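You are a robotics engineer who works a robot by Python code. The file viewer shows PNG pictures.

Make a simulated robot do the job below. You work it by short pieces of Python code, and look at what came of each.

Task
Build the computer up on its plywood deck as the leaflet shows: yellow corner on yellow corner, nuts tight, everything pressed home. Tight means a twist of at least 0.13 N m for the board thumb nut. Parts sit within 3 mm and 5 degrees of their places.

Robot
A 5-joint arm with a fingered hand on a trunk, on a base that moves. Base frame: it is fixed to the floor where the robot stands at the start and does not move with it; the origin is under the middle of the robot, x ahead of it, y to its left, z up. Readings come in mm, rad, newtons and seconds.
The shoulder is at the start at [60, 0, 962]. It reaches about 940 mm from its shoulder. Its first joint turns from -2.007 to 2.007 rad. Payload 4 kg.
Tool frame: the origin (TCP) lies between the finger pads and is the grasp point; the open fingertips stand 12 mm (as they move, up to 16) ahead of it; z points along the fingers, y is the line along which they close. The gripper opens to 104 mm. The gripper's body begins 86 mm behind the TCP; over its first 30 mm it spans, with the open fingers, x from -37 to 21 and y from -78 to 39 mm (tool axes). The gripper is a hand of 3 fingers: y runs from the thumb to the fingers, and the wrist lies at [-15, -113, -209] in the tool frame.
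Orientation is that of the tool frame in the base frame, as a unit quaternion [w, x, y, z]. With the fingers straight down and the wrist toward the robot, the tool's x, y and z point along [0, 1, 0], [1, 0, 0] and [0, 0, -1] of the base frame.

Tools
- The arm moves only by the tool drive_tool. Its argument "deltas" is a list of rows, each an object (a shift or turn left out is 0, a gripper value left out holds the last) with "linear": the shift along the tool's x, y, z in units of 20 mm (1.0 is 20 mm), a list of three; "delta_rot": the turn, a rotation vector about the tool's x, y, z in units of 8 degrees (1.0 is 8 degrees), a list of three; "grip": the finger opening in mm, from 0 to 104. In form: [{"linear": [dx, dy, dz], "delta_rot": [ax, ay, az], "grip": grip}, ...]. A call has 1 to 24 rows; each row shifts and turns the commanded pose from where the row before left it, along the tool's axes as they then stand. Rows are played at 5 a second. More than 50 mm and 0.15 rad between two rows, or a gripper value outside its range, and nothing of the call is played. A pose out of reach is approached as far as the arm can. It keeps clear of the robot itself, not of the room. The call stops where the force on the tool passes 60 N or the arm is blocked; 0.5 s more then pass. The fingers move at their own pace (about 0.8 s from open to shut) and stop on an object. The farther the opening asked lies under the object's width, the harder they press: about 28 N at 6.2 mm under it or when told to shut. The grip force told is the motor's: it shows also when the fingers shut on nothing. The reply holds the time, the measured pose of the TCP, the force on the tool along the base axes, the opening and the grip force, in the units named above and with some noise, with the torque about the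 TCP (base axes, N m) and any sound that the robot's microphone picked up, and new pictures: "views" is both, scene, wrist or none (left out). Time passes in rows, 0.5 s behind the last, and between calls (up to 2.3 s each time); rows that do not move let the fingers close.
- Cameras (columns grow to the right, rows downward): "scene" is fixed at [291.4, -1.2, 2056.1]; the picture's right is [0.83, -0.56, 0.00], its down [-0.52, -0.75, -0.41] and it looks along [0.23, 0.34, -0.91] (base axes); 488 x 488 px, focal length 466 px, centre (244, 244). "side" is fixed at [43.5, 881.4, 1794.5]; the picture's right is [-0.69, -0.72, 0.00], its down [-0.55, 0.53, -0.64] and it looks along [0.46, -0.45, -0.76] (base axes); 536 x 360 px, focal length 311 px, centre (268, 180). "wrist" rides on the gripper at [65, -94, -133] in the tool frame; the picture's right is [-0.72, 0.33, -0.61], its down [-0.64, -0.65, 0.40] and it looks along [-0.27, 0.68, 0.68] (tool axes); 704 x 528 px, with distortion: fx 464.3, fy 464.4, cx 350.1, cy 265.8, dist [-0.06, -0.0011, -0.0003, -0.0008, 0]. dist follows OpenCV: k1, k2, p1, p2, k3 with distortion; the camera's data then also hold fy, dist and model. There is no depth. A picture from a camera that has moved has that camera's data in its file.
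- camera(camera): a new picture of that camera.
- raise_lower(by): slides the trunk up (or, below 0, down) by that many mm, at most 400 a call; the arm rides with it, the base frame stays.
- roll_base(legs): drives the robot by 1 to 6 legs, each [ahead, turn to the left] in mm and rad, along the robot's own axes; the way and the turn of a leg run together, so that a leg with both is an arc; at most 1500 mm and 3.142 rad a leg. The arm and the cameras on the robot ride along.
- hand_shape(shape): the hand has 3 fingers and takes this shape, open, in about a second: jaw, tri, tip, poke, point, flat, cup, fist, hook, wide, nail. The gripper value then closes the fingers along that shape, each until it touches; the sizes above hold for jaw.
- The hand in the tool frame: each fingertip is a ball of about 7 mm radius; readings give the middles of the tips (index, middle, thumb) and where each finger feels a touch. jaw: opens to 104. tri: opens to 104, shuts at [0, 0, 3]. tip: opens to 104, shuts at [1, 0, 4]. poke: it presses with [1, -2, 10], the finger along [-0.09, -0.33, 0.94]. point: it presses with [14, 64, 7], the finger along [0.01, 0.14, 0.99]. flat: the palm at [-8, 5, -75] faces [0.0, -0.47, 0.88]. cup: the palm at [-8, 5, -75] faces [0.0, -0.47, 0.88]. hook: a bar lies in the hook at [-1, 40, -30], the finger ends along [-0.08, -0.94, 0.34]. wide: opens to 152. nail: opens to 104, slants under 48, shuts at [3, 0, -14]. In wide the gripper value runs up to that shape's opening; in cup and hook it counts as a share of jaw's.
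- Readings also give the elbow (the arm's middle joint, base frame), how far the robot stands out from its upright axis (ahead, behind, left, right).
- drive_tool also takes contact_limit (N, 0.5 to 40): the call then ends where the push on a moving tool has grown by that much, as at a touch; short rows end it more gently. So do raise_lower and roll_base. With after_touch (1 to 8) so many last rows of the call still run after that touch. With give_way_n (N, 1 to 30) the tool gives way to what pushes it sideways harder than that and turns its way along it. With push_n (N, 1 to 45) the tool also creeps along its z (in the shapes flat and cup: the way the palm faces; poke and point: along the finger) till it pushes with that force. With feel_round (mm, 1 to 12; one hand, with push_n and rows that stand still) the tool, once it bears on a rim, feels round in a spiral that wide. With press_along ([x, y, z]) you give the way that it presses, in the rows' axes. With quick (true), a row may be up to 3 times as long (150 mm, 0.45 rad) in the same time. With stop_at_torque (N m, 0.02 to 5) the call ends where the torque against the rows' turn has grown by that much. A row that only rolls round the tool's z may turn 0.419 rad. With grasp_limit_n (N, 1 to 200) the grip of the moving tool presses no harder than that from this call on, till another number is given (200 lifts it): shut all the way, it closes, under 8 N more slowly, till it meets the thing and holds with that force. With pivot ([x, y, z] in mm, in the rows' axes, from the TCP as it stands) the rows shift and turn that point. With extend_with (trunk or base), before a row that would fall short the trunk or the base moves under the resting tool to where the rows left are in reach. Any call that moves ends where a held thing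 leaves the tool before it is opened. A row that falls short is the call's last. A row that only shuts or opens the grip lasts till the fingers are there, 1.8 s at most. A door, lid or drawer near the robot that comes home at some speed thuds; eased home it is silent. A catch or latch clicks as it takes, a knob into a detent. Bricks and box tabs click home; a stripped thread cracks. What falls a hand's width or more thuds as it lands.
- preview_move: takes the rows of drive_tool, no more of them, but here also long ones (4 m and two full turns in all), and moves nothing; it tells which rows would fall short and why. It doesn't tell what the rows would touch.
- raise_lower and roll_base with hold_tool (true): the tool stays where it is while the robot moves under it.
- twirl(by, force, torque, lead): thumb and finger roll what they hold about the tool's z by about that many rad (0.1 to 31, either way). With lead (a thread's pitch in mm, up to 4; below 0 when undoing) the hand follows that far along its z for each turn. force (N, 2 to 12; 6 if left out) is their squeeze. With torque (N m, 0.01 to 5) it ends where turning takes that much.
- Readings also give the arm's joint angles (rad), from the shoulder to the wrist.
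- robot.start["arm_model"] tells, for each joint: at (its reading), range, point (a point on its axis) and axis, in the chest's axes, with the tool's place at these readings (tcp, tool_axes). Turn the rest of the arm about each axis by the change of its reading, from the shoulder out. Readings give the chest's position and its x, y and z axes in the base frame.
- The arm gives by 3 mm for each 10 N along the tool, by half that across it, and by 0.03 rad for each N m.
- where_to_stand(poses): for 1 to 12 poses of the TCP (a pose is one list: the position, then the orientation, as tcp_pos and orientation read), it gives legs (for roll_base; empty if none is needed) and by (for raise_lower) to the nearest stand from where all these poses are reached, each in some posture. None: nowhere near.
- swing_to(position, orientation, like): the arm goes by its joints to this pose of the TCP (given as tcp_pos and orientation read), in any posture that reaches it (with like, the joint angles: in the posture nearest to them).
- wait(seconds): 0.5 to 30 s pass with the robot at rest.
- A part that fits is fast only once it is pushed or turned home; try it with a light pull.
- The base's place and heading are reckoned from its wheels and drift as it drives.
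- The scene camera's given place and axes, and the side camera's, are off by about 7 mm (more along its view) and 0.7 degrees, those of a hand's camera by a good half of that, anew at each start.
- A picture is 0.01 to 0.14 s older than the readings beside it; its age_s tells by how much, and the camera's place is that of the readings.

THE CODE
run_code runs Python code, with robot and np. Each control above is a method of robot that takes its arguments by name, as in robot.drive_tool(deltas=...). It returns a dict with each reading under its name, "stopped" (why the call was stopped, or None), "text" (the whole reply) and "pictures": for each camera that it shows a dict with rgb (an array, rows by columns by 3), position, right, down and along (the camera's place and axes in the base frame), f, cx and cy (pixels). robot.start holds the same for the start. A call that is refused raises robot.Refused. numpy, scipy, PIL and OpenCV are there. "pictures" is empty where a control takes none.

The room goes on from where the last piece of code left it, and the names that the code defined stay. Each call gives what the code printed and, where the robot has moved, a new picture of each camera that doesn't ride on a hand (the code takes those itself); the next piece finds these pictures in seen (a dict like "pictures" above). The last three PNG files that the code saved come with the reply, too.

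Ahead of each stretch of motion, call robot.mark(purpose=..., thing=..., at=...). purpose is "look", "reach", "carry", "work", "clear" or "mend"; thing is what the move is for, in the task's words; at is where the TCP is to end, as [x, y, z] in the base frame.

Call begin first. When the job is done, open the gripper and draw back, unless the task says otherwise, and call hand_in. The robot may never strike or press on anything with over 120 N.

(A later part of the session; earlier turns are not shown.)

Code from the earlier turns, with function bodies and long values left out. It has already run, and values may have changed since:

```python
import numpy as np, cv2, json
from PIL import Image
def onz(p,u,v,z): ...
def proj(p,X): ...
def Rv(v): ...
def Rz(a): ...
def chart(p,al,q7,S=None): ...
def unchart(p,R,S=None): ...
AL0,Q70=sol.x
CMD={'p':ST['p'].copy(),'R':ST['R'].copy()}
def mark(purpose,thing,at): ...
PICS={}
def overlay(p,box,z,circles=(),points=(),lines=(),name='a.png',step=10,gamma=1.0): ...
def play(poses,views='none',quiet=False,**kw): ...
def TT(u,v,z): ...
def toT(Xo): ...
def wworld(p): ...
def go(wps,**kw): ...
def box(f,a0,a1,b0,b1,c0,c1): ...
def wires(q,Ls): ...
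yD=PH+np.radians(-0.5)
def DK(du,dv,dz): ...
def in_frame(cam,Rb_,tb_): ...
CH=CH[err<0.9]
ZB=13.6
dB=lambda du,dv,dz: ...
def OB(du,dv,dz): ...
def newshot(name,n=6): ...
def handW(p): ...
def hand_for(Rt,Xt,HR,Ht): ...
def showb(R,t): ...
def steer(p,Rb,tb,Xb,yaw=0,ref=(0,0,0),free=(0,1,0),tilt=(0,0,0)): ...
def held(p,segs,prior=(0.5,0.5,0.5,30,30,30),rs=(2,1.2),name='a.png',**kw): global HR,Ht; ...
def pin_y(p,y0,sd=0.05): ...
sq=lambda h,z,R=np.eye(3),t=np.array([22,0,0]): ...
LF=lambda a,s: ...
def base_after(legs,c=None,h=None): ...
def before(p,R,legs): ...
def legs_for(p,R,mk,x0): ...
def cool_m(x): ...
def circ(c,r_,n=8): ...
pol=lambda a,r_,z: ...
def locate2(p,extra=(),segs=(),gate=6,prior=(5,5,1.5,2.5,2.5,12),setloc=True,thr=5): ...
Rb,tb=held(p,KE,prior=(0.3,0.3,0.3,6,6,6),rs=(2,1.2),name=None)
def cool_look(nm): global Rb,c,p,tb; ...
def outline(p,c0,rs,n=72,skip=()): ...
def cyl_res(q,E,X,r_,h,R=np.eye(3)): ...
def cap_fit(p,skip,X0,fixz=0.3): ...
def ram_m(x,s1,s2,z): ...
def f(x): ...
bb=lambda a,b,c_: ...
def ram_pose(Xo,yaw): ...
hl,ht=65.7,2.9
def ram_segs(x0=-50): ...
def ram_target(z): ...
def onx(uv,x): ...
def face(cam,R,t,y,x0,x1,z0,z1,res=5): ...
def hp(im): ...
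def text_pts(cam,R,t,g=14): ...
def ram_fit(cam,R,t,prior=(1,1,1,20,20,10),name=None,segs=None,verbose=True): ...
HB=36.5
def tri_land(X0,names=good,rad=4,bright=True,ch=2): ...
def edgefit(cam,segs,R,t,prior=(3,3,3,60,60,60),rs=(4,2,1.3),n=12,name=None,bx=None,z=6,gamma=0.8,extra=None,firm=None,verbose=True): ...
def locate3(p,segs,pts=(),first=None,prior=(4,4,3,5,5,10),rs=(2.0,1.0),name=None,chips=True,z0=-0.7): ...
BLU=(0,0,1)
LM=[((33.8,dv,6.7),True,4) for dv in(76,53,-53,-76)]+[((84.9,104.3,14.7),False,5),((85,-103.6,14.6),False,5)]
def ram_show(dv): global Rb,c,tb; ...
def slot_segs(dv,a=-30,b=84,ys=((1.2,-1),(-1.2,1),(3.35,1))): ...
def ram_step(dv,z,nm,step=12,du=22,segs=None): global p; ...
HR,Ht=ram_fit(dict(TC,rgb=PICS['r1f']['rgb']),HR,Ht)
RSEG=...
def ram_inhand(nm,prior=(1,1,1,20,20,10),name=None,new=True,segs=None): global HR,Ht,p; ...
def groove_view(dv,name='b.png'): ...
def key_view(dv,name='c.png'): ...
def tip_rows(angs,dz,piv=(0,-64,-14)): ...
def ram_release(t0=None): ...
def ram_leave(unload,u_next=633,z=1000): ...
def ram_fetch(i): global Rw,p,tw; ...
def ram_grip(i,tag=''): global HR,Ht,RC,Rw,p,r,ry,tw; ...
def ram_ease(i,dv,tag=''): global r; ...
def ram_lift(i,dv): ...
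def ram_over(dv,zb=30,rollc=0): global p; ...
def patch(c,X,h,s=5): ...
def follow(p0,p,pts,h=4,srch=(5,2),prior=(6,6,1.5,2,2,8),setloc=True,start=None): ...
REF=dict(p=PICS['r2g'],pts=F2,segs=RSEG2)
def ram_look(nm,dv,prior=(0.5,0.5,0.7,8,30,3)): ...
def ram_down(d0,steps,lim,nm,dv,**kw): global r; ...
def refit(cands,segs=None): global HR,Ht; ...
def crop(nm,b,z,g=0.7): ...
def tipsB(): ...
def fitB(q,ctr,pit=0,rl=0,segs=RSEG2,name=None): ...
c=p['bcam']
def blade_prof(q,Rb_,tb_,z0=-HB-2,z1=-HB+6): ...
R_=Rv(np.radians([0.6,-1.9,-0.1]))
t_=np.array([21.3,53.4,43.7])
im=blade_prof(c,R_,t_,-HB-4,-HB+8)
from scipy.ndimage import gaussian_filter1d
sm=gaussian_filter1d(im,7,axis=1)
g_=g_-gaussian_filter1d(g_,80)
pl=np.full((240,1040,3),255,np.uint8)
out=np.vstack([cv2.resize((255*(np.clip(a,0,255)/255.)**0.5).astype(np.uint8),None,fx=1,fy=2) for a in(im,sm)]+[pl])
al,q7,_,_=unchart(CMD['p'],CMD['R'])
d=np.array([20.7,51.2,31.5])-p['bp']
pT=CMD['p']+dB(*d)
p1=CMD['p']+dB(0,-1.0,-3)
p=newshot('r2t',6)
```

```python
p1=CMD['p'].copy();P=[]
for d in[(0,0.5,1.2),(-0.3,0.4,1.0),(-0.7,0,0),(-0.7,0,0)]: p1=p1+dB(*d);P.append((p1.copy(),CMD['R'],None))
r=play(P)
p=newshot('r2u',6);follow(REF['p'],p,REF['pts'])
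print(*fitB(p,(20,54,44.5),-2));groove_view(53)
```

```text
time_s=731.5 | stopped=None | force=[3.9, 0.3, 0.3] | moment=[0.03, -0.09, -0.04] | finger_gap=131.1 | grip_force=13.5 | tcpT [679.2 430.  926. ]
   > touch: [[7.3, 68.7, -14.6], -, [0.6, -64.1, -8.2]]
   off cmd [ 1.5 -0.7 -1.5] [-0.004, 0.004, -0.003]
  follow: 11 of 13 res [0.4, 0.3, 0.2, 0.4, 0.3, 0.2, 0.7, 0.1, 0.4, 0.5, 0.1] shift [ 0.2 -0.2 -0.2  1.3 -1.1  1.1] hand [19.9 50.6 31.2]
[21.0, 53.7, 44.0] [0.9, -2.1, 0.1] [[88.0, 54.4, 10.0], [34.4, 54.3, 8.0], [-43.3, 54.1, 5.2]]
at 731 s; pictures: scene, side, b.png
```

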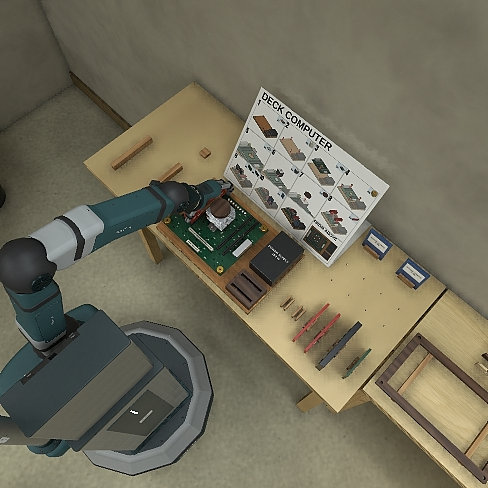

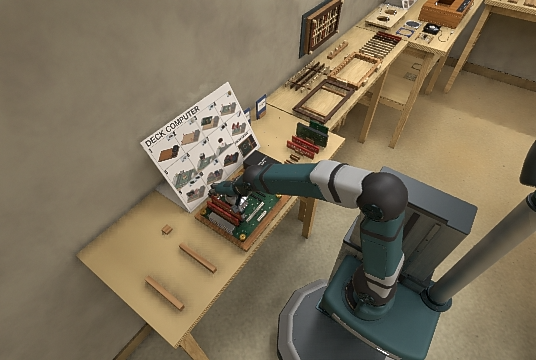

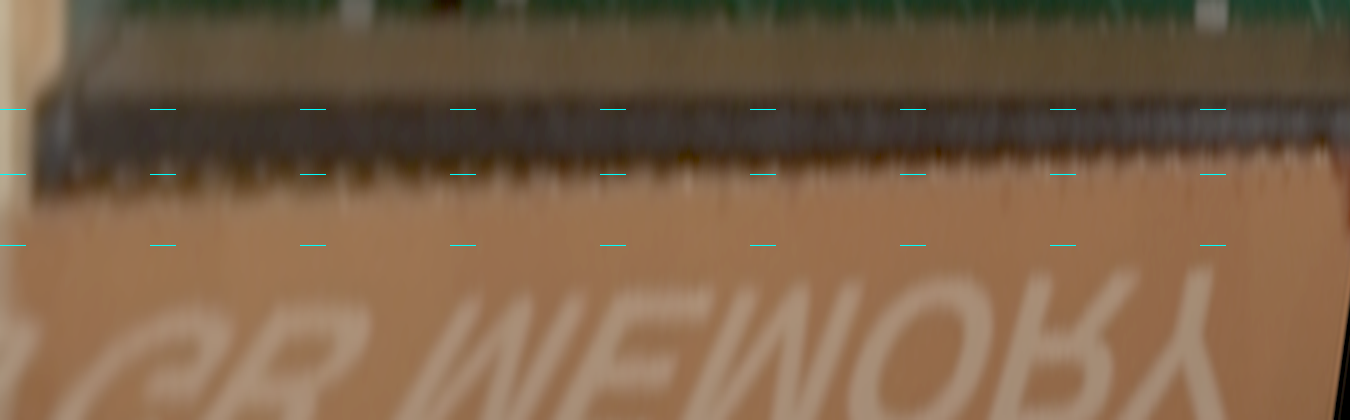

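```python
p1=CMD['p'].copy();P=[]
for d in[(0.3,0,1.2),(0,0,1.3),(0,0,1.5)]: p1=p1+dB(*d);P.append((p1.copy(),CMD['R'],None))
r=play(P)
p=newshot('r2v',6);follow(REF['p'],p,REF['pts'])
print(*fitB(p,(20,54,46.5),-2));groove_view(53)
```

```text
time_s=732.6 | stopped=None | force=[4.9, 1.5, 8.3] | moment=[-0.01, 0.27, -0.01] | finger_gap=126.2 | grip_force=13.9 | tcpT [679.6 430.7 933. ]
   > touch: [[6.3, 64.0, -12.6], -, [-0.5, -63.8, 0.9]]
   off cmd [1.5 0.1 1.5] [-0.001, 0.004, -0.001]
  follow: 12 of 13 res [0.4, 0.2, 0.2, 0.6, 0.4, 0.1, 0.2, 0.2, 0.4, 0.5, 0.3, 0.2] shift [-0.   0.5  1.9  1.  -2.3 -2.8] hand [20.3 51.3 38.9]
[16.8, 54.0, 45.3] [0.7, -6.2, 0.4] [[86.1, 54.8, 16.1], [32.7, 54.5, 10.3], [-44.6, 54.0, 2.0]]
at 733 s; pictures: scene, side, b.png
```

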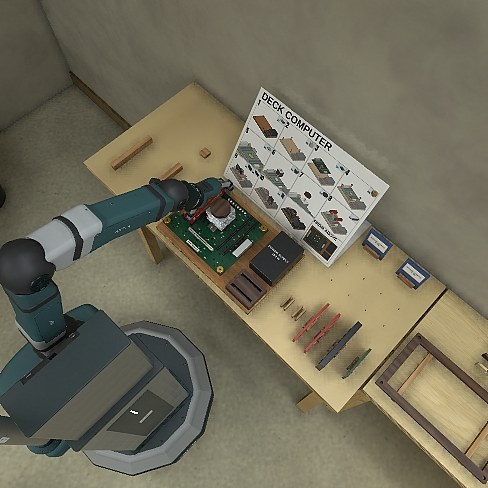

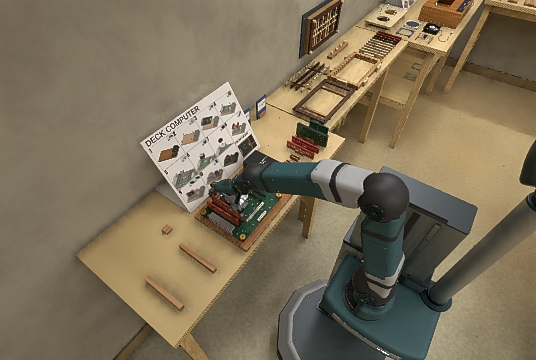

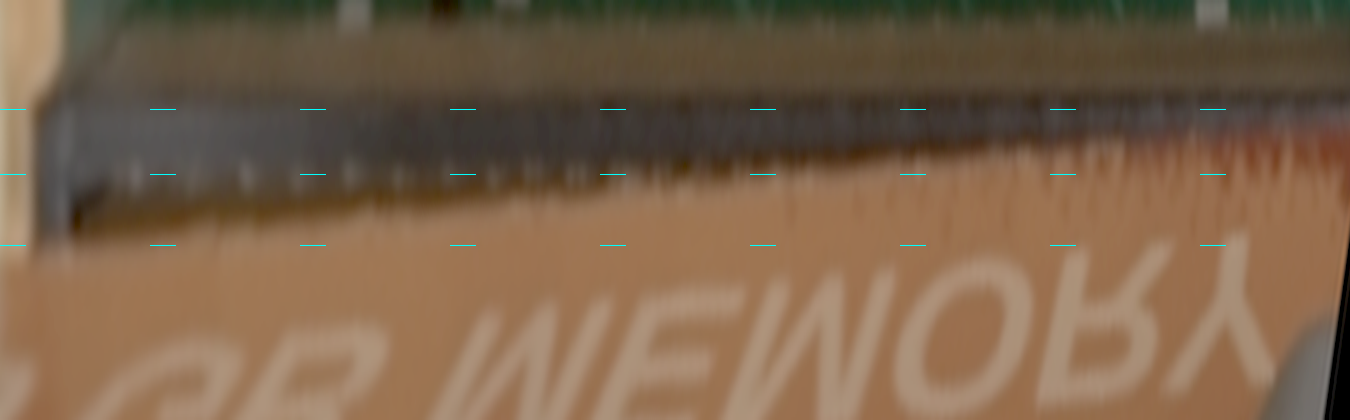

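```python
Image.fromarray(crop('r2v',(270,250,370,450),6,0.5)).save('c.png')
r=play(tip_rows([0.011]*7,[-0.15]*7,piv=(0,-64,1)),contact_limit=7)
p=newshot('r2w',6);follow(REF['p'],p,REF['pts']);print(tipsB())
print(*fitB(p,(19.5,54,43.5),-3));groove_view(53)
```

```text
time_s=734.5 | stopped=None | force=[7.6, 1.5, 6.8] | moment=[0.02, -0.09, -0.01] | finger_gap=124.2 | grip_force=5.7 | tcpT [680.  431.6 930.2]
   > touch: [[7.2, 65.0, -16.2], -, [1.1, -64.0, 1.6]]
   off cmd [1.8 1.  2.5] [0.0, 0.002, -0.0]
  follow: 11 of 13 res [0.5, 0.1, 0.3, 0.3, 0.5, 0.1, 0.2, 0.3, 0.5, 0.3, 2.8] shift [-0.  -0.3  1.1  0.5 -4.9 -2.5] hand [20.1 51.1 34.8]
[[ 92.3  53.4  34.7]
 [ 85.6  36.2  30.9]
 [-43.5  56.2  42.2]]
[18.3, 54.6, 42.9] [-0.4, -3.7, -0.1] [[86.2, 54.2, 10.7], [32.6, 54.3, 7.3], [-45.0, 54.3, 2.3]]
at 734 s; pictures: scene, side, c.png, b.png
```

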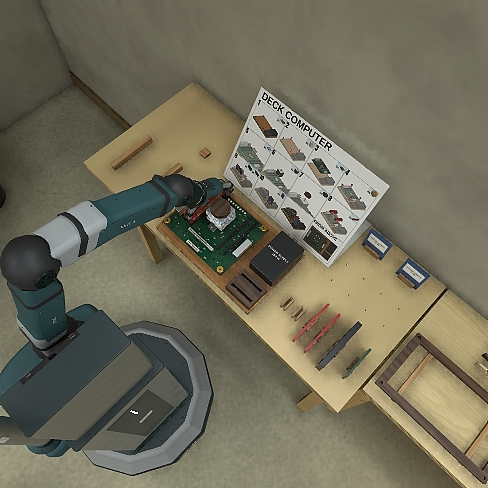

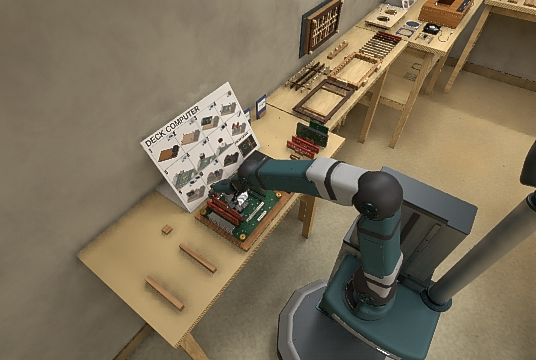

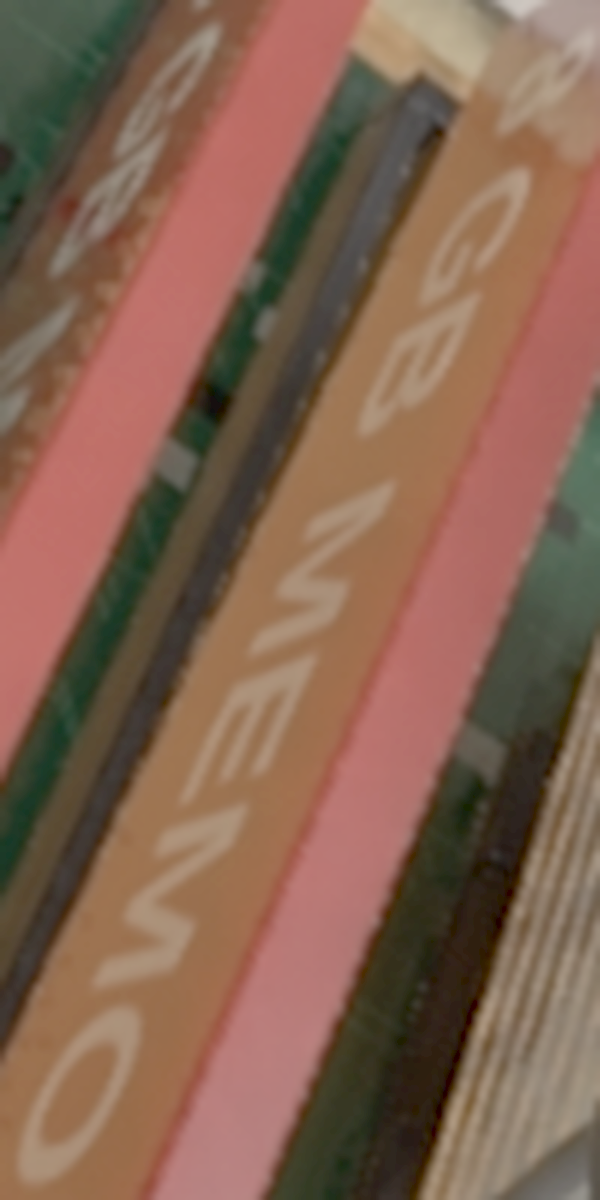

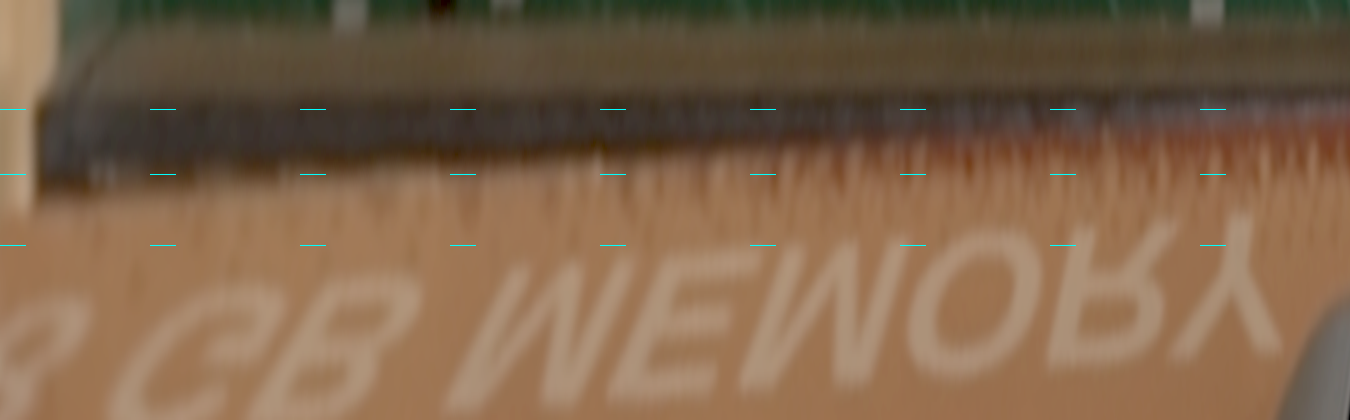

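```python
mark('mend','memory stick',OB(21,51,60))
al,q7,_,_=unchart(CMD['p'],CMD['R']);p0=CMD['p'].copy()
p1=p0+dB(1,0,3);p2=p0+dB(2,0,14);p3=p0+dB(3,0.5,28)
r=play([(p1,chart(p1,al,q7)[0],146),(p1,chart(p1,al,q7)[0],146),(p2,chart(p2,AL0,q7)[0],146),(p3,chart(p3,AL0,q7)[0],146),(p3,chart(p3,AL0,q7)[0],96)],grasp_limit_n=200)
p=newshot('r2y',6);follow(REF['p'],p,REF['pts']);print(tipsB())
print(*fitB(p,(19.5,54,43.5),-3.5));groove_view(53)
```

```text
time_s=736.9 | stopped=None | force=[0.4, -0.1, -0.3] | moment=[-0.01, 0.0, 0.02] | finger_gap=95.3 | grip_force=0.0 | tcpT [680.3 428.2 954.4]
   off cmd [-0.2 -3.3 -1.3] [-0.003, 0.011, -0.001]
  follow: 13 of 13 res [0.5, 0.1, 0.6, 0.1, 1.4, 0.5, 0.2, 0.4, 0.3, 0.6, 3.6, 0.2, 1.1] shift [-0.1  1.3  0.9 -0.3 -1.1  0.2] hand [20.9 50.1 58.9]
[[ 76.4  53.2  54.7]
 [ 74.8  36.3  54. ]
 [-36.9  54.1  57.1]]
[18.5, 53.8, 42.9] [0.7, -3.4, -0.0] [[86.2, 54.2, 10.3], [32.6, 54.2, 7.2], [-44.9, 54.3, 2.6]]
at 737 s; pictures: scene, side, b.png
```

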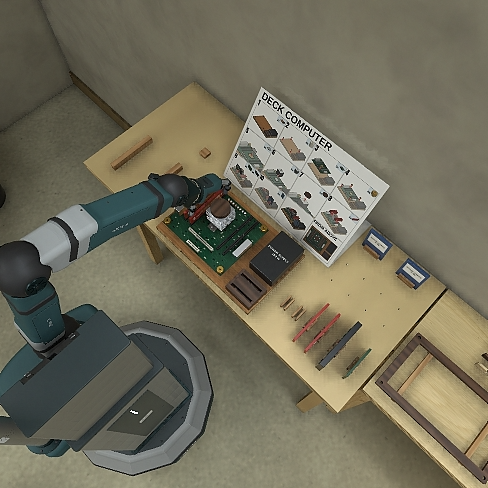

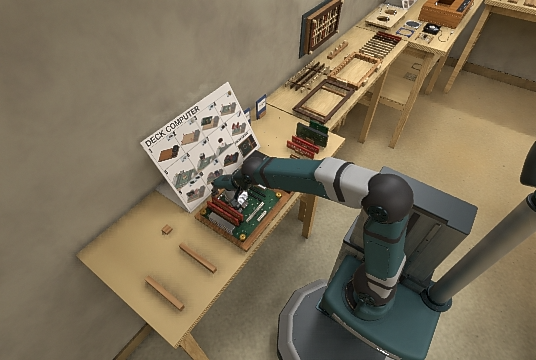

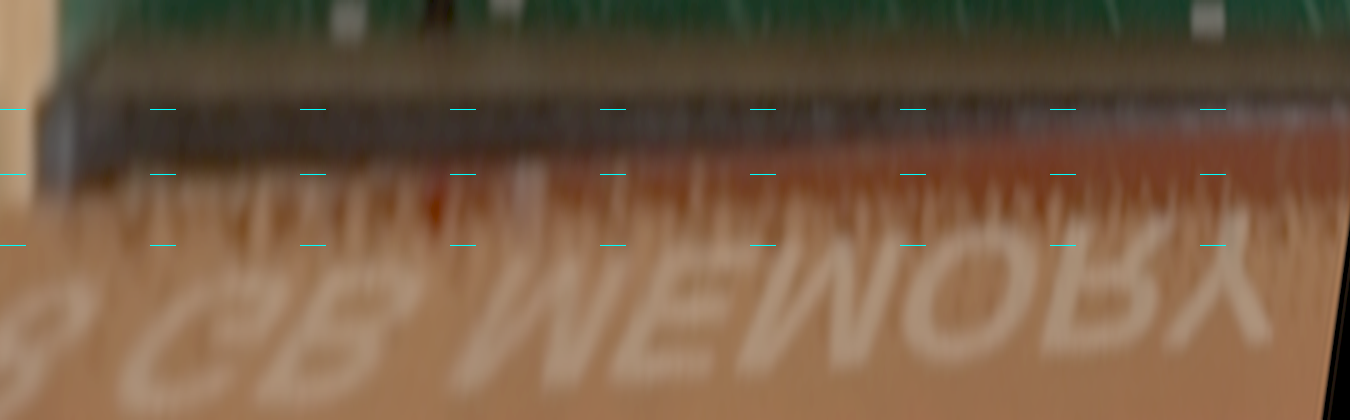

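```python
mark('work','memory stick',OB(21,50,46))
CMD['p']=CMD['p'].copy();P=tip_rows([0]+[0.003]*8,[2.5]*9,piv=(0,-55,9));P=[(a+dB(-0.5-0.15*i,0,0),b,c_) for i,(a,b,c_) in enumerate(P)]
r=play(P,contact_limit=34);print(r['fingertips'])
p=newshot('r2z',6);follow(REF['p'],p,REF['pts']);print(tipsB())
print(*fitB(p,(21,54,43),-1));print(*fitB(p,(21,54,39),0));groove_view(53)
```

```text
time_s=739.2 | stopped=None | force=[0.5, -0.9, 20.2] | moment=[0.15, -0.44, 0.05] | finger_gap=95.2 | grip_force=0.0 | tcpT [681.2 431.6 941.8]
   > touch: [[4.8, 55.7, 7.8], -, [-1.7, -58.4, 8.3]]
   > heard: snap
   off cmd [1.6 0.5 9.9] [0.006, -0.023, -0.002]
[[6.0, 56.1, 4.2], [-11.0, 54.6, 3.9], [-1.1, -57.3, 1.2]]
  follow: 11 of 13 res [0.4, 0.1, 0.1, 0.1, 0.3, 0.1, 0.2, 0.5, 0.7, 0.4, 0.5] shift [ 0.1 -0.9  0.4  1.1 -1.7  0.4] hand [21.4 52.4 46. ]
[[ 77.7  55.5  42. ]
 [ 75.3  38.6  41.5]
 [-35.9  54.4  44.7]]
[21.9, 54.0, 44.8] [-0.8, -0.4, 0.3] [[87.9, 53.7, 8.8], [34.2, 53.5, 8.4], [-43.5, 53.1, 7.9]]
[20.2, 54.8, 39.1] [-0.9, -0.0, -0.1] [[86.0, 54.1, 2.7], [32.3, 54.2, 2.6], [-45.4, 54.3, 2.6]]
at 739 s; pictures: scene, side, b.png
```

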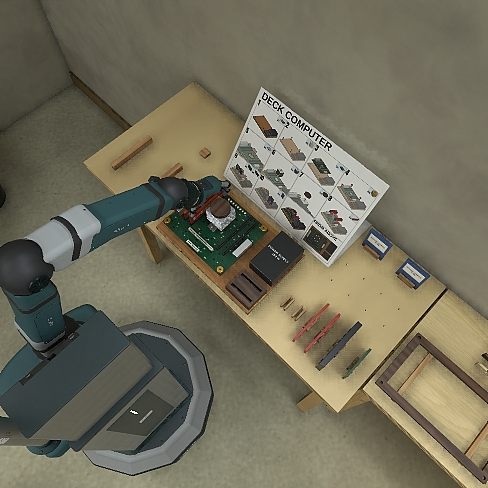

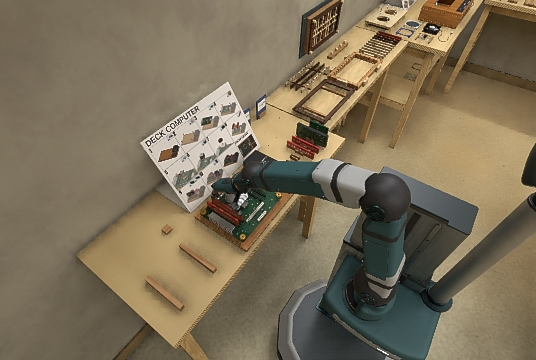

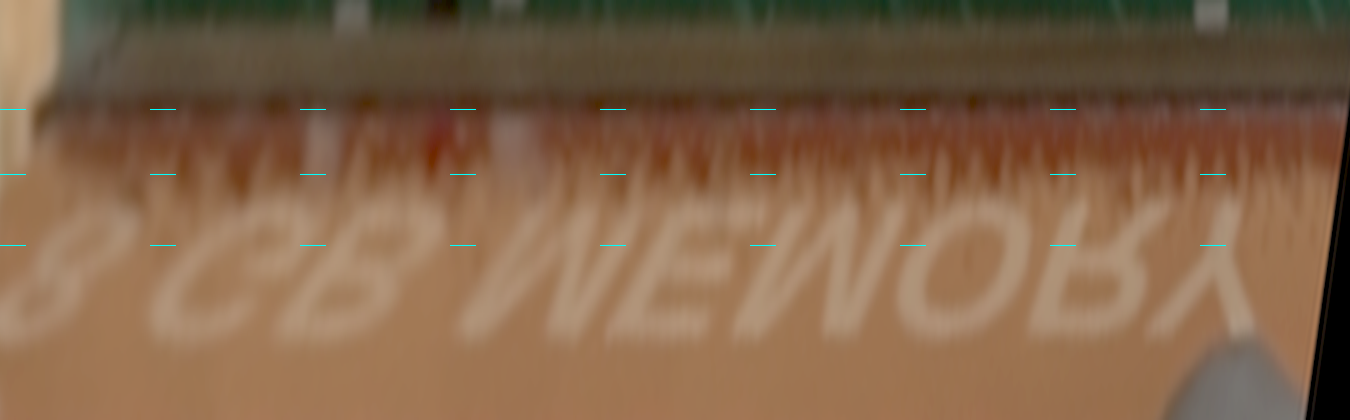

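```python
mark('clear','memory stick',CMD['p']+[0,0,70])
t0=toT(CMD['p']);p1=CMD['p']+[0,0,14]
go([(p1+[0,0,14],AL0,unchart(CMD['p'],CMD['R'])[1]*0.7),(TT(633,t0[1]+1,1002),AL0,0)],step=35,grip=150,quiet=True)
ram_fetch(3)
```

```text
time_s=742.7 | stopped=None | force=[0.4, 0.9, -0.4] | moment=[0.01, 0.01, -0.02] | finger_gap=149.7 | grip_force=0.1 | tcpT [ 634.9   37.4 1000.7]
   base [157.7 -34.7  89. ] shoulder [158.8  25.3 961.2] odo [163.4, -2.0, 1.743] stands [286.0, 286.0, 326.0, 572.0] off cmd [ 1.   0.6 -0.9] [0.001, 0.004, 0.001]
 bias [ 0.3  3.3 -2.3]
 coarse (np.float64(112.85458037716042), np.float64(-1.0), np.float64(-6.5))
  edgefit 96 of 96 med [-0.2 -0.   0.  -0.  -0.1  0.1  0.   0.1] shift [-0.6 -0.1  0.  49.6  0.  -1.2] sd [0.2 0.1 0.1 2.7 0.5 1. ]
  centre [631.4  16.5 897.3] rot about u,v,z deg [1.65, -0.52, -0.07]
at 744 s; pictures: scene, side, a.png
```

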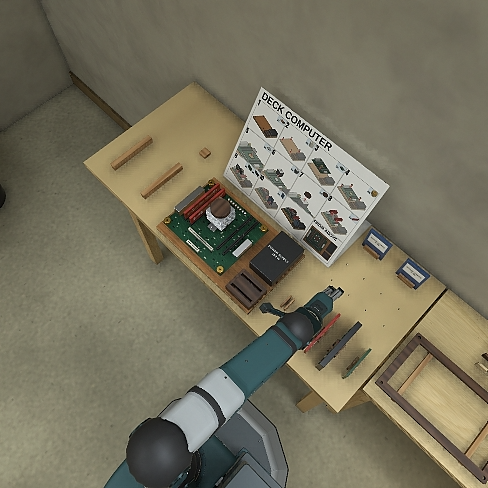

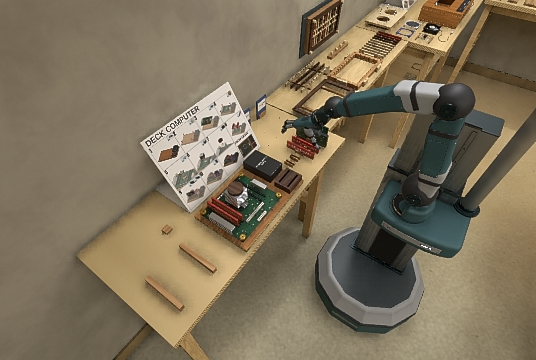

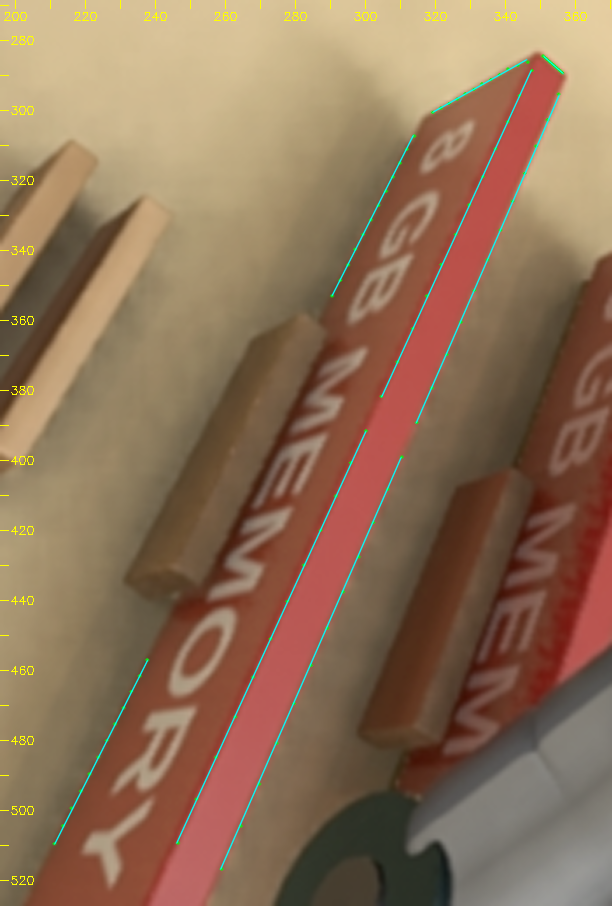

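```python
ram_grip(3)
ram_ease(3,-53)
Image.fromarray(crop('r3d',(220,200,420,528),3.6,0.6)).save('a.png')
```

```text
lean 0.02
  edgefit 95 of 96 med [-0.3  0.1  0.1 -0.  -0.1  0.1  0.2  0.1] shift [-0.7 -0.5 -0.  -1.3  0.  -0.2] sd [0.3 0.1 0.2 2.5 0.5 1. ]
 tips in stick [[79.0, 0.4, -3.5], [-76.5, 1.1, -0.5]]
time_s=746.6 | stopped=None | force=[-0.5, 1.0, 1.6] | moment=[0.01, -0.05, -0.02] | finger_gap=136.2 | grip_force=8.9 | tcpT [628.9   3.1 885.4]
   > mean force: [-0.02, -0.19, 0.96]
   > touch: [[5.0, 69.2, -11.3], -, [-0.4, -63.4, -12.1]]
   off cmd [1.5 0.3 1.5] [-0.001, 0.006, 0.002]
[[6.3, 74.4, -8.1], [-11.1, 72.8, -5.7], [-0.3, -72.9, -6.3]]
  edgefit 57 of 60 med [-0.2  0.   0.2  0.1 -0.1] shift [-0.1  0.1  0.2 -2.8  0.1 -1.4] sd [0.2 0.2 0.4 3.7 4.6 1.8]
  text 6 0.06
  ends in hand [[4.8, 66.8, -12.9], [-0.9, -64.5, -12.3]] roll -1.7
time_s=747.8 | stopped=None | force=[0.0, 0.5, -0.8] | moment=[-0.01, 0.0, -0.01] | finger_gap=133.9 | grip_force=7.0 | tcpT [628.2   3.9 896. ]
   > touch: [[5.9, 68.2, -11.1], -, [-0.2, -63.7, -12.1]]
   off cmd [0.7 1.  1.1] [-0.005, 0.007, 0.002]
[[5.6, 73.9, -7.4], [-11.4, 71.2, -4.9], [0.3, -73.4, -6.8]]
  edgefit 56 of 60 med [-0.3  0.1  0.1  0.1  0.1] shift [-0.  -0.1 -0.  -0.9  0.2 -0.2] sd [0.2 0.2 0.4 3.7 4.6 1.8]
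  text 6 0.17
  ends in hand [[4.8, 66.4, -11.2], [-1.0, -64.9, -12.3]] roll -2.1
at 748 s; pictures: scene, side, a.png
```

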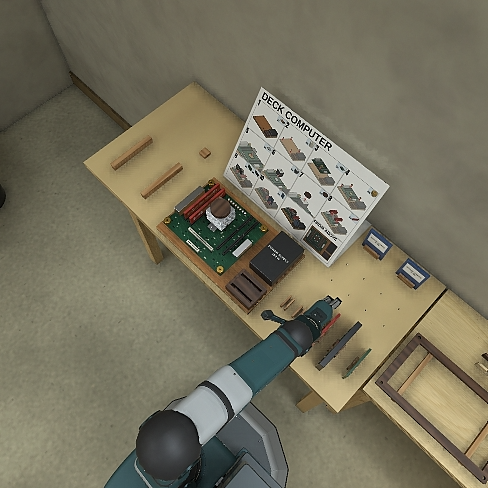

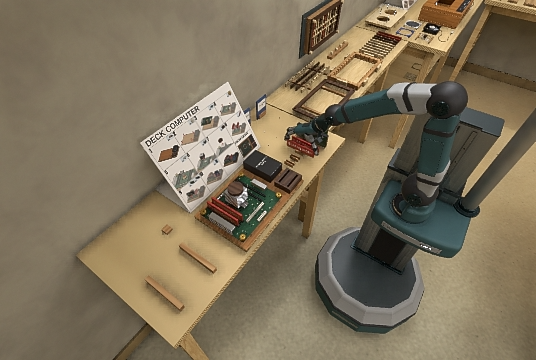

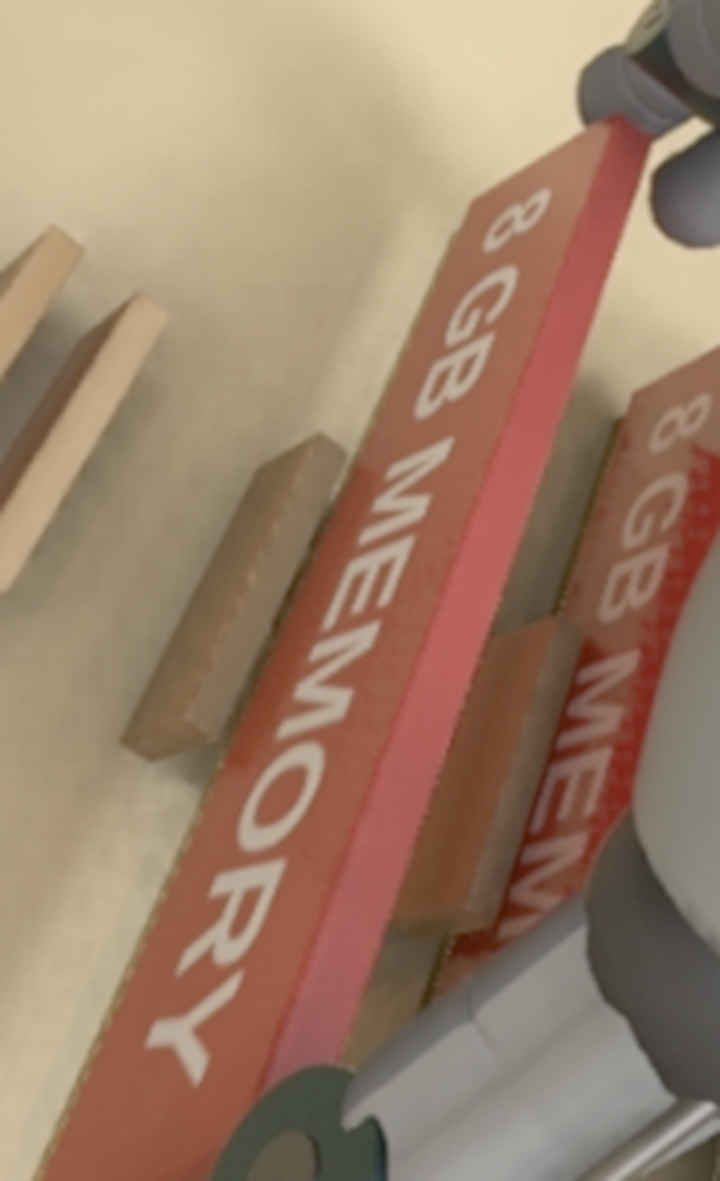

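```python
ram_lift(3,-53)
Image.fromarray(crop('r3f',(220,200,420,528),3.6,0.6)).save('b.png')
```

```text
time_s=749.9 | stopped=None | force=[0.7, 0.2, 0.3] | moment=[-0.04, 0.02, -0.03] | finger_gap=133.7 | grip_force=7.2 | tcpT [ 663.3    1.  1014.8]
   > touch: [[6.0, 68.2, -10.1], -, [-0.4, -64.9, -12.1]]
   off cmd [-0.2  0.2 -1.2] [-0.004, 0.007, 0.001]
  edgefit 78 of 84 med [ 0.   0.1  0.  -0.1  0.1 -0.9 -0. ] shift [-0.1  0.   0.1 -1.1  0.4 -0.6] sd [0.2 0.2 0.4 3.7 2.8 1.8]
  text 6 0.16
  ends in hand [[4.4, 66.4, -10.9], [-0.8, -64.9, -11.7]] roll -2.3
at 750 s; pictures: scene, side, a.png, b.png
```

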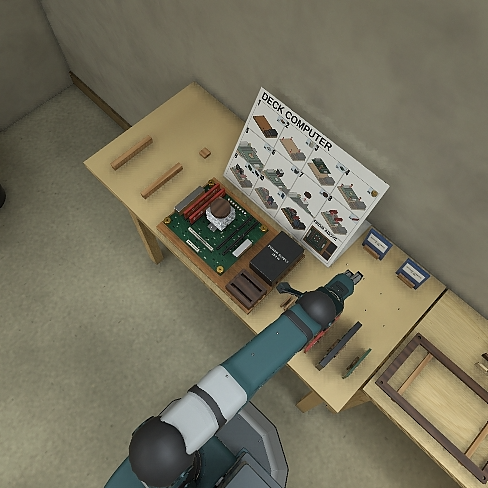

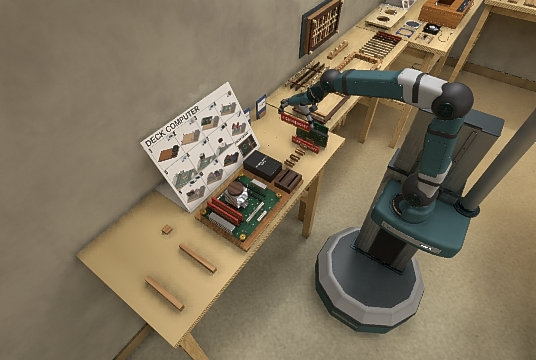

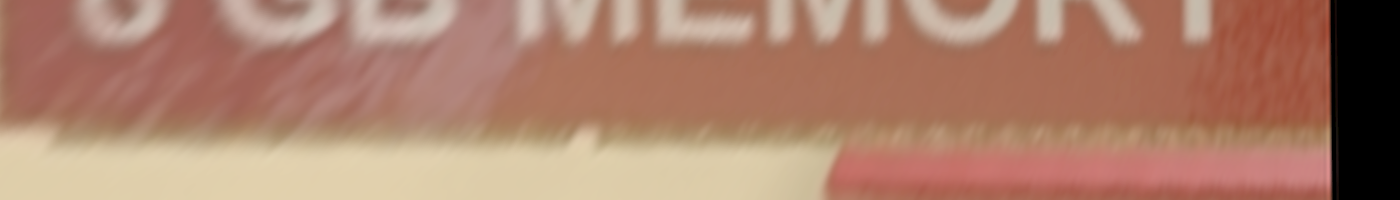

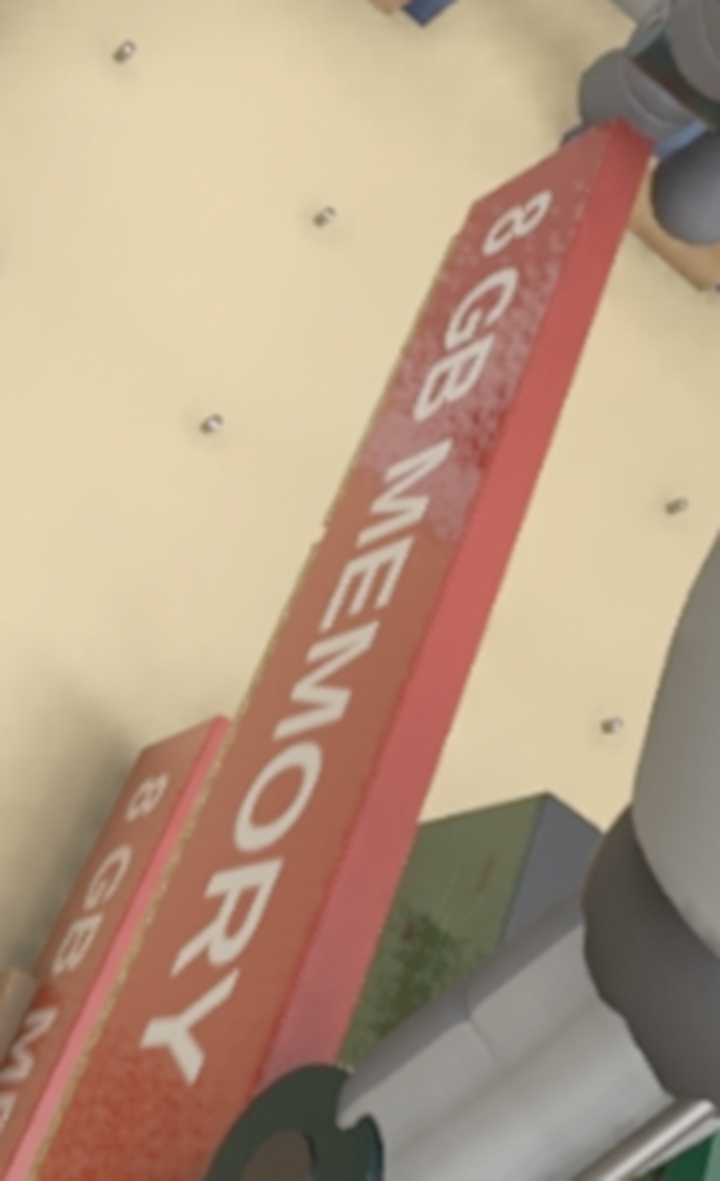

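```python
ram_over(-53,zb=34,rollc=1.0)
ram_inhand('r3g',prior=(0.5,0.5,0.7,10,10,3),segs=RSEG)
c=in_frame(wworld(p),Rz(yD),DK(0,0,ZB))
overlay(p,(0,150,440,528),3,step=20,gamma=0.6,points=[proj(c,X) for X,_,_ in LM[2:4]+LM[5:]])
```

```text
time_s=752.1 | stopped=None | force=[0.1, -0.9, -0.8] | moment=[0.02, 0.02, -0.03] | finger_gap=133.7 | grip_force=6.9 | tcpT [ 667.1  335.1 1015.2]
   > touch: [[6.1, 67.7, -9.3], -, [0.4, -64.9, -12.1]]
   base [162.5 300.4  89.2] shoulder [163.4 360.4 961.5] odo [108.2, 325.0, 1.74] stands [286.0, 286.0, 326.0, 591.0] off cmd [ 1.9 -0.6  0. ] [0.0, 0.006, 0.0]
 off 0.0004306736938083434
time_s=753.2 | stopped=None | force=[0.4, -0.2, -0.4] | moment=[0.03, -0.01, -0.02] | finger_gap=133.7 | grip_force=6.7 | tcpT [677.7 324.7 953.9]
   > touch: [[5.5, 67.9, -9.9], -, [0.0, -65.2, -12.1]]
   off cmd [ 1.5 -0.5 -0.4] [-0.002, 0.004, -0.001]
  edgefit 78 of 84 med [-0.2  0.3  0.5 -0.1 -0.1  0.2  0.2] shift [-0.1  0.1  0.1 -0.2  0.4 -0.2] sd [0.2 0.2 0.3 2.9 2.8 1.4]
  text 6 0.17
  ends in hand [[4.6, 66.0, -10.8], [-1.2, -65.3, -12.4]] roll -2.6
at 753 s; pictures: scene, side, a.png
```

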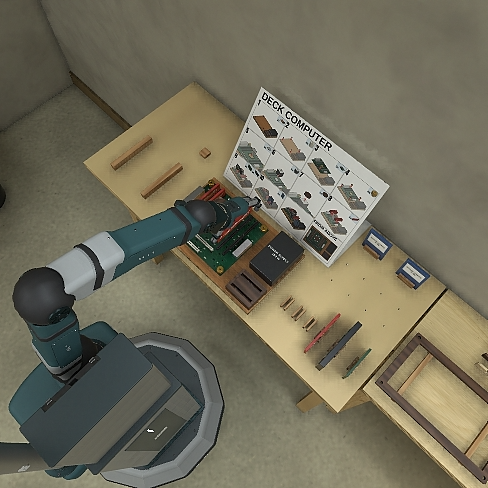

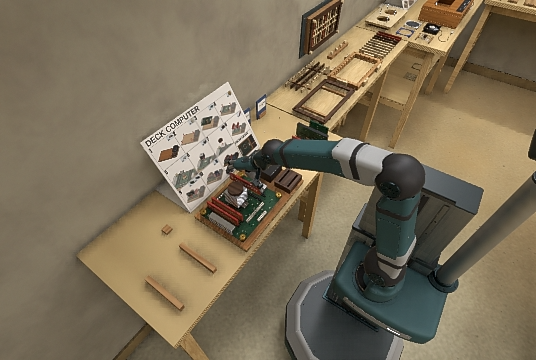

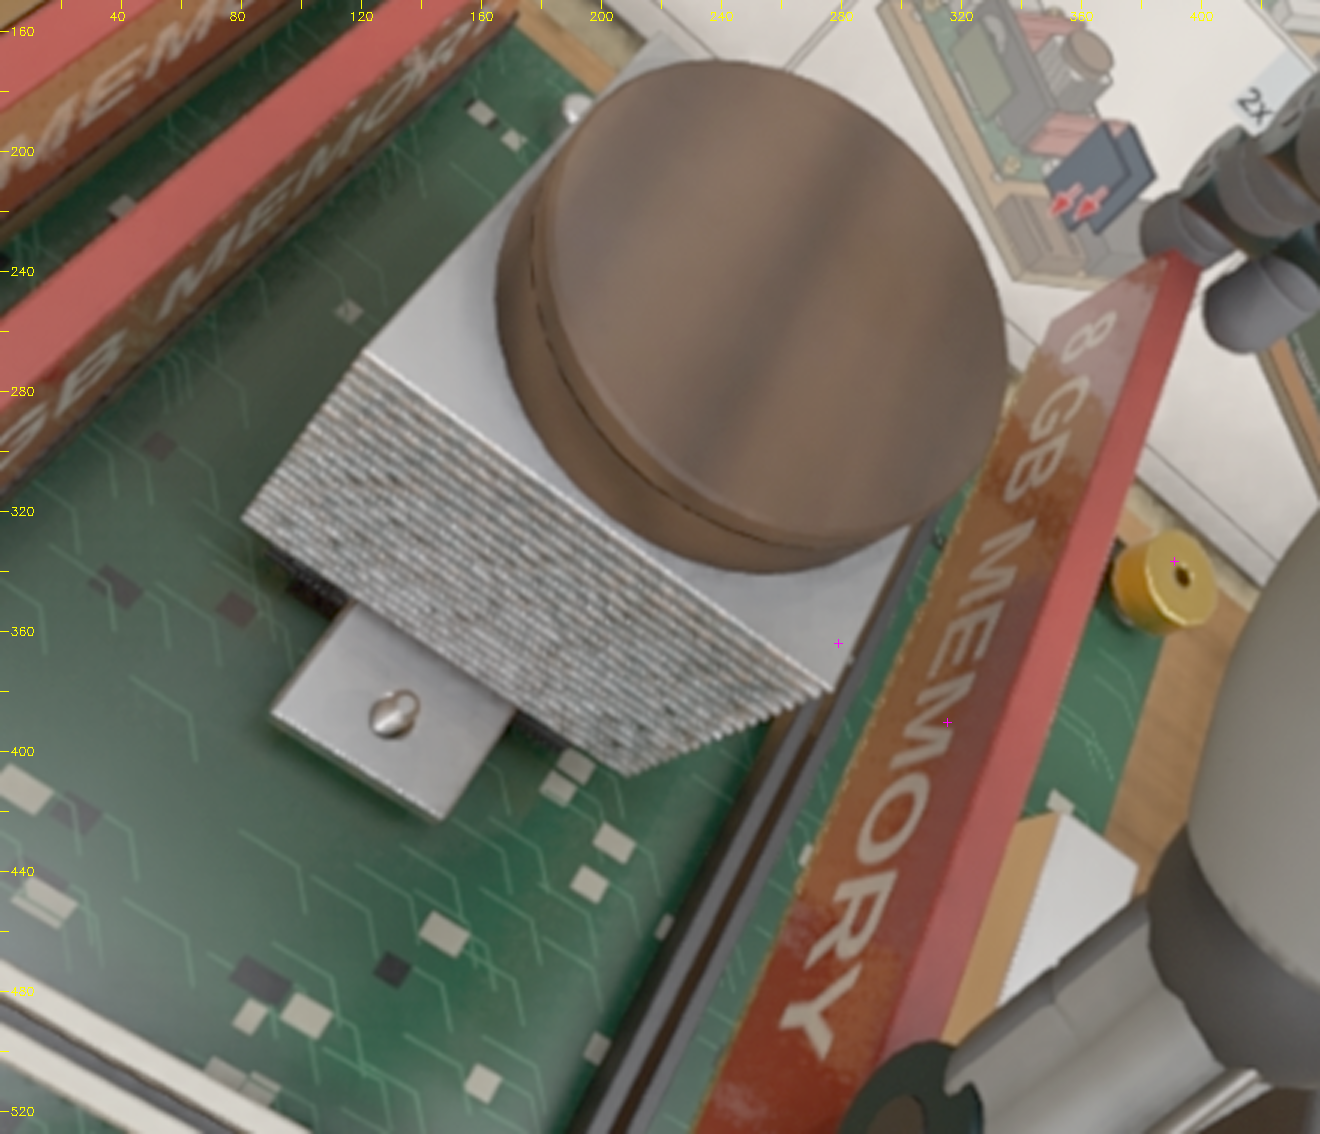

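```python
def fsegs(dv,a,b,ys=((1.2,-1),(-1.2,1),(3.35,1))): return [((a,dv+y,6.6),(b,dv+y,6.6),BLU,sg) for y,sg in ys]
locate3(p,fsegs(-53,-32,12),LM[5:],first=[((85,-103.6,14.6),(394,342.3)),((33.8,-53,6.7),(283,370.5))],rs=(2.5,1.5),name='b.png')
def ram_show(dv):
    global Rb,tb,c
    c=p['bcam'];Rb,tb=p['bR']@HR,p['bp']+p['bR']@Ht;showb(Rb,tb)
    print('  blade rear, notch, front',np.round([tb+Rb@[x,0,-HB] for x in(hl,12,-hl)],2).tolist())
    overlay(p,(140,200,420,528),4,step=20,gamma=0.6,lines=wires(c,box(bb,-48,92,dv-3.35,dv+3.35,0,6.6)[1:2]+[np.array([tb+Rb@[sg*hl,0,-HB] for sg in(1,-1)])]),points=[proj(c,X) for X,_,_ in LM[2:4]+LM[5:]]+[proj(c,X) for X in CH if X[1]<0])
ram_show(-53)
```

```text
edgefit 36 of 36 med [-0.5 -0.3  0. ] shift [-0.1  0.2  0.2 -0.9  0.8 -2.6] sd [0.1 0.1 0.2 1.5 1.7 0.8]
  locate3: points 9 res [0.4, 0.1, 0.3, 0.3, 0.2, 0.1, 0.3, 0.1, 0.1] board moved [-0.8 -2.4 -0. ] [-0.5  0.7 -8.3] hand [ 21.7 -52.   58.4]
  centre [ 22.1 -50.1  69.9] rot about du,dv,z deg [1.24, 0.54, 0.75]
  blade rear, notch, front [[87.41, -48.41, 32.83], [33.71, -49.12, 33.33], [-43.98, -50.15, 34.05]]
at 753 s; pictures: b.png, a.png
```

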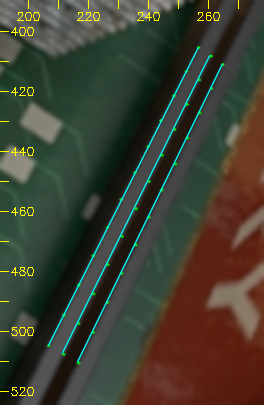

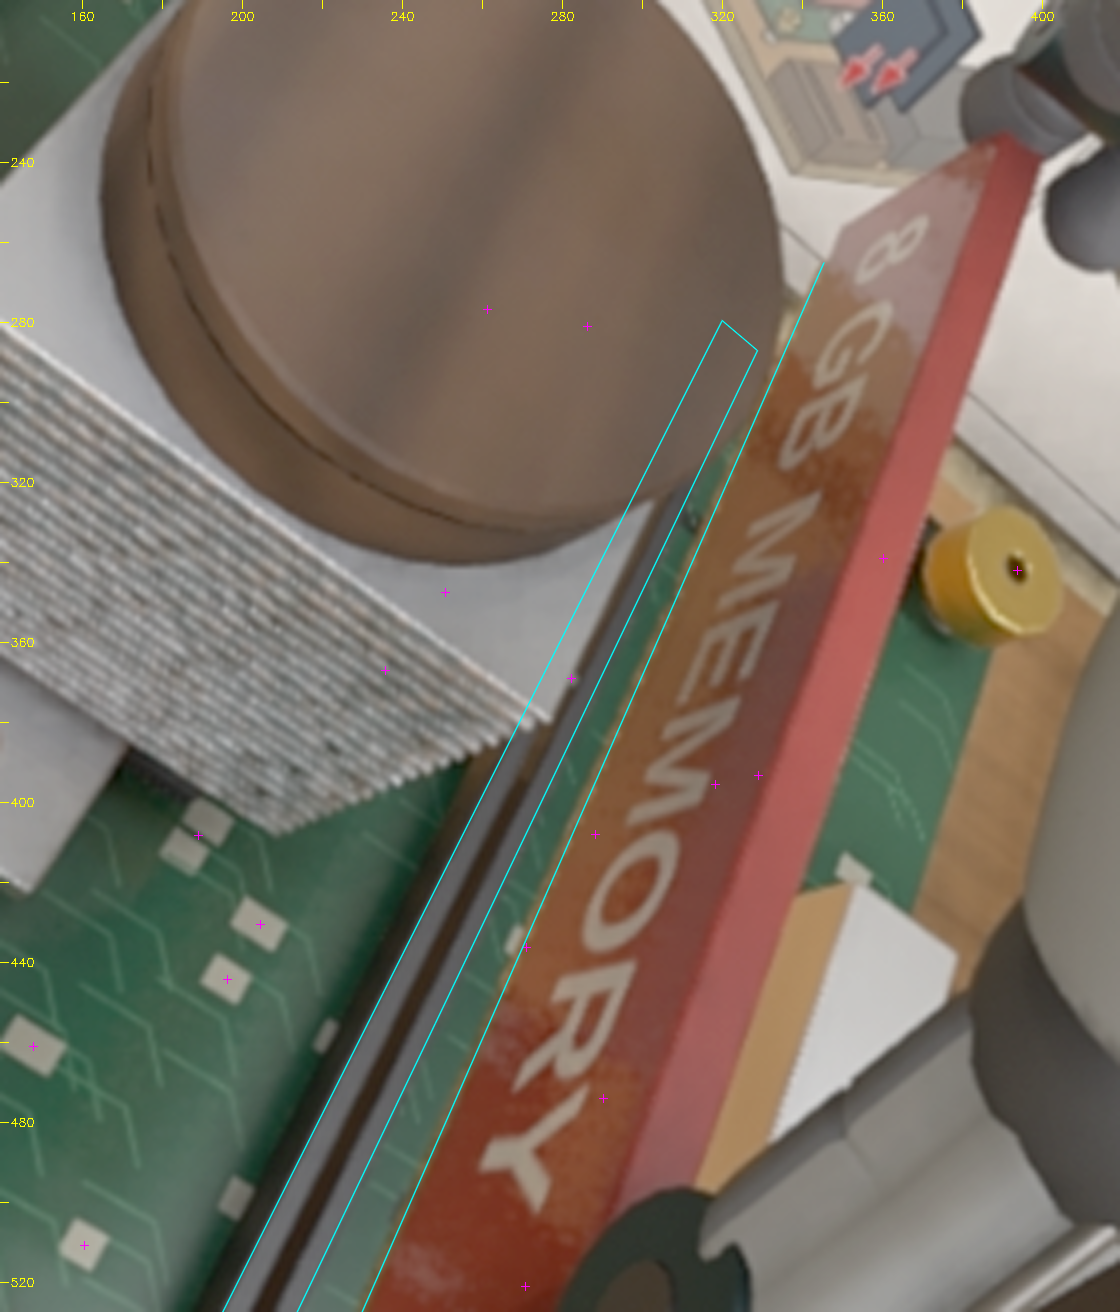

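```python
p1,al1,q1=steer(p,Rb,tb,(21.2,-51.9,12.5),ref=(0,0,-HB),free=(1,0,0))
go([(p1,al1,q1)],step=12,quiet=True)
g=PICS['r3g'];c0=g['bcam']
F3=[onz(c0,*uv,z) for uv,z in [((394,342.3),14.7),((204,430),0.5),((196,444),0.5),((148,461),0.5),((161,511),0.5),((199,499),0.5),((188,408),0.5),((102,488),0.5),((83,488),0.5),((352,418),8),((378,440),16),((14,448),0.5)]]
print(np.round(F3,1).tolist())
REF=dict(p=g,pts=F3,segs=RSEG)
ram_look('r3h',-53,prior=(0.3,0.3,0.3,6,4,3));print(*fitB(p,tb,0,1))
```

```text
tilt deg 1.52 off -0.0002 move [ -0.8  -2.7 -21. ]
[[84.9, -103.6, 14.7], [-7.1, -36.1, 0.5], [-13.4, -36.1, 0.5], [-28.0, -23.0, 0.5], [-40.4, -37.0, 0.5], [-30.3, -48.1, 0.5], [-3.2, -25.5, 0.5], [-43.3, -14.0, 0.5], [-46.2, -8.5, 0.5], [34.2, -97.7, 8.0], [28.3, -110.9, 16.0], [-46.3, 17.7, 0.5]]
  edgefit 62 of 84 med [-0.3  0.2  0.3  0.2  0.2  0.  -0.1] shift [ 0.  -0.1 -0.  -0.9  0.1 -0.4] sd [0.1 0.1 0.2 2.7 2.3 1.4]
  text 5 0.12
  ends in hand [[4.6, 65.9, -10.8], [-1.2, -65.4, -12.4]] roll -2.6
  follow: 11 of 12 res [0.2, 0.1, 0.1, 0.2, 0.1, 0.3, 0.3, 0.1, 0.2, 0.7, 2.6] shift [-0.9  0.3  0.9 -0.2 -0.2 -0.1] hand [ 20.1 -54.6  38.3]
  centre [ 20.3 -52.6  49.9] rot about du,dv,z deg [1.4, 0.1, 0.17]
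  blade rear, notch, front [[85.9, -51.52, 13.3], [32.2, -51.68, 13.4], [-45.5, -51.9, 13.53]]
[20.2, -52.5, 50.1] [1.2, 0.2, 0.1] [[85.7, -51.6, 13.4], [32.0, -51.7, 13.6], [-45.7, -51.8, 13.9]]
at 754 s; pictures: scene, side, a.png, b.png
```

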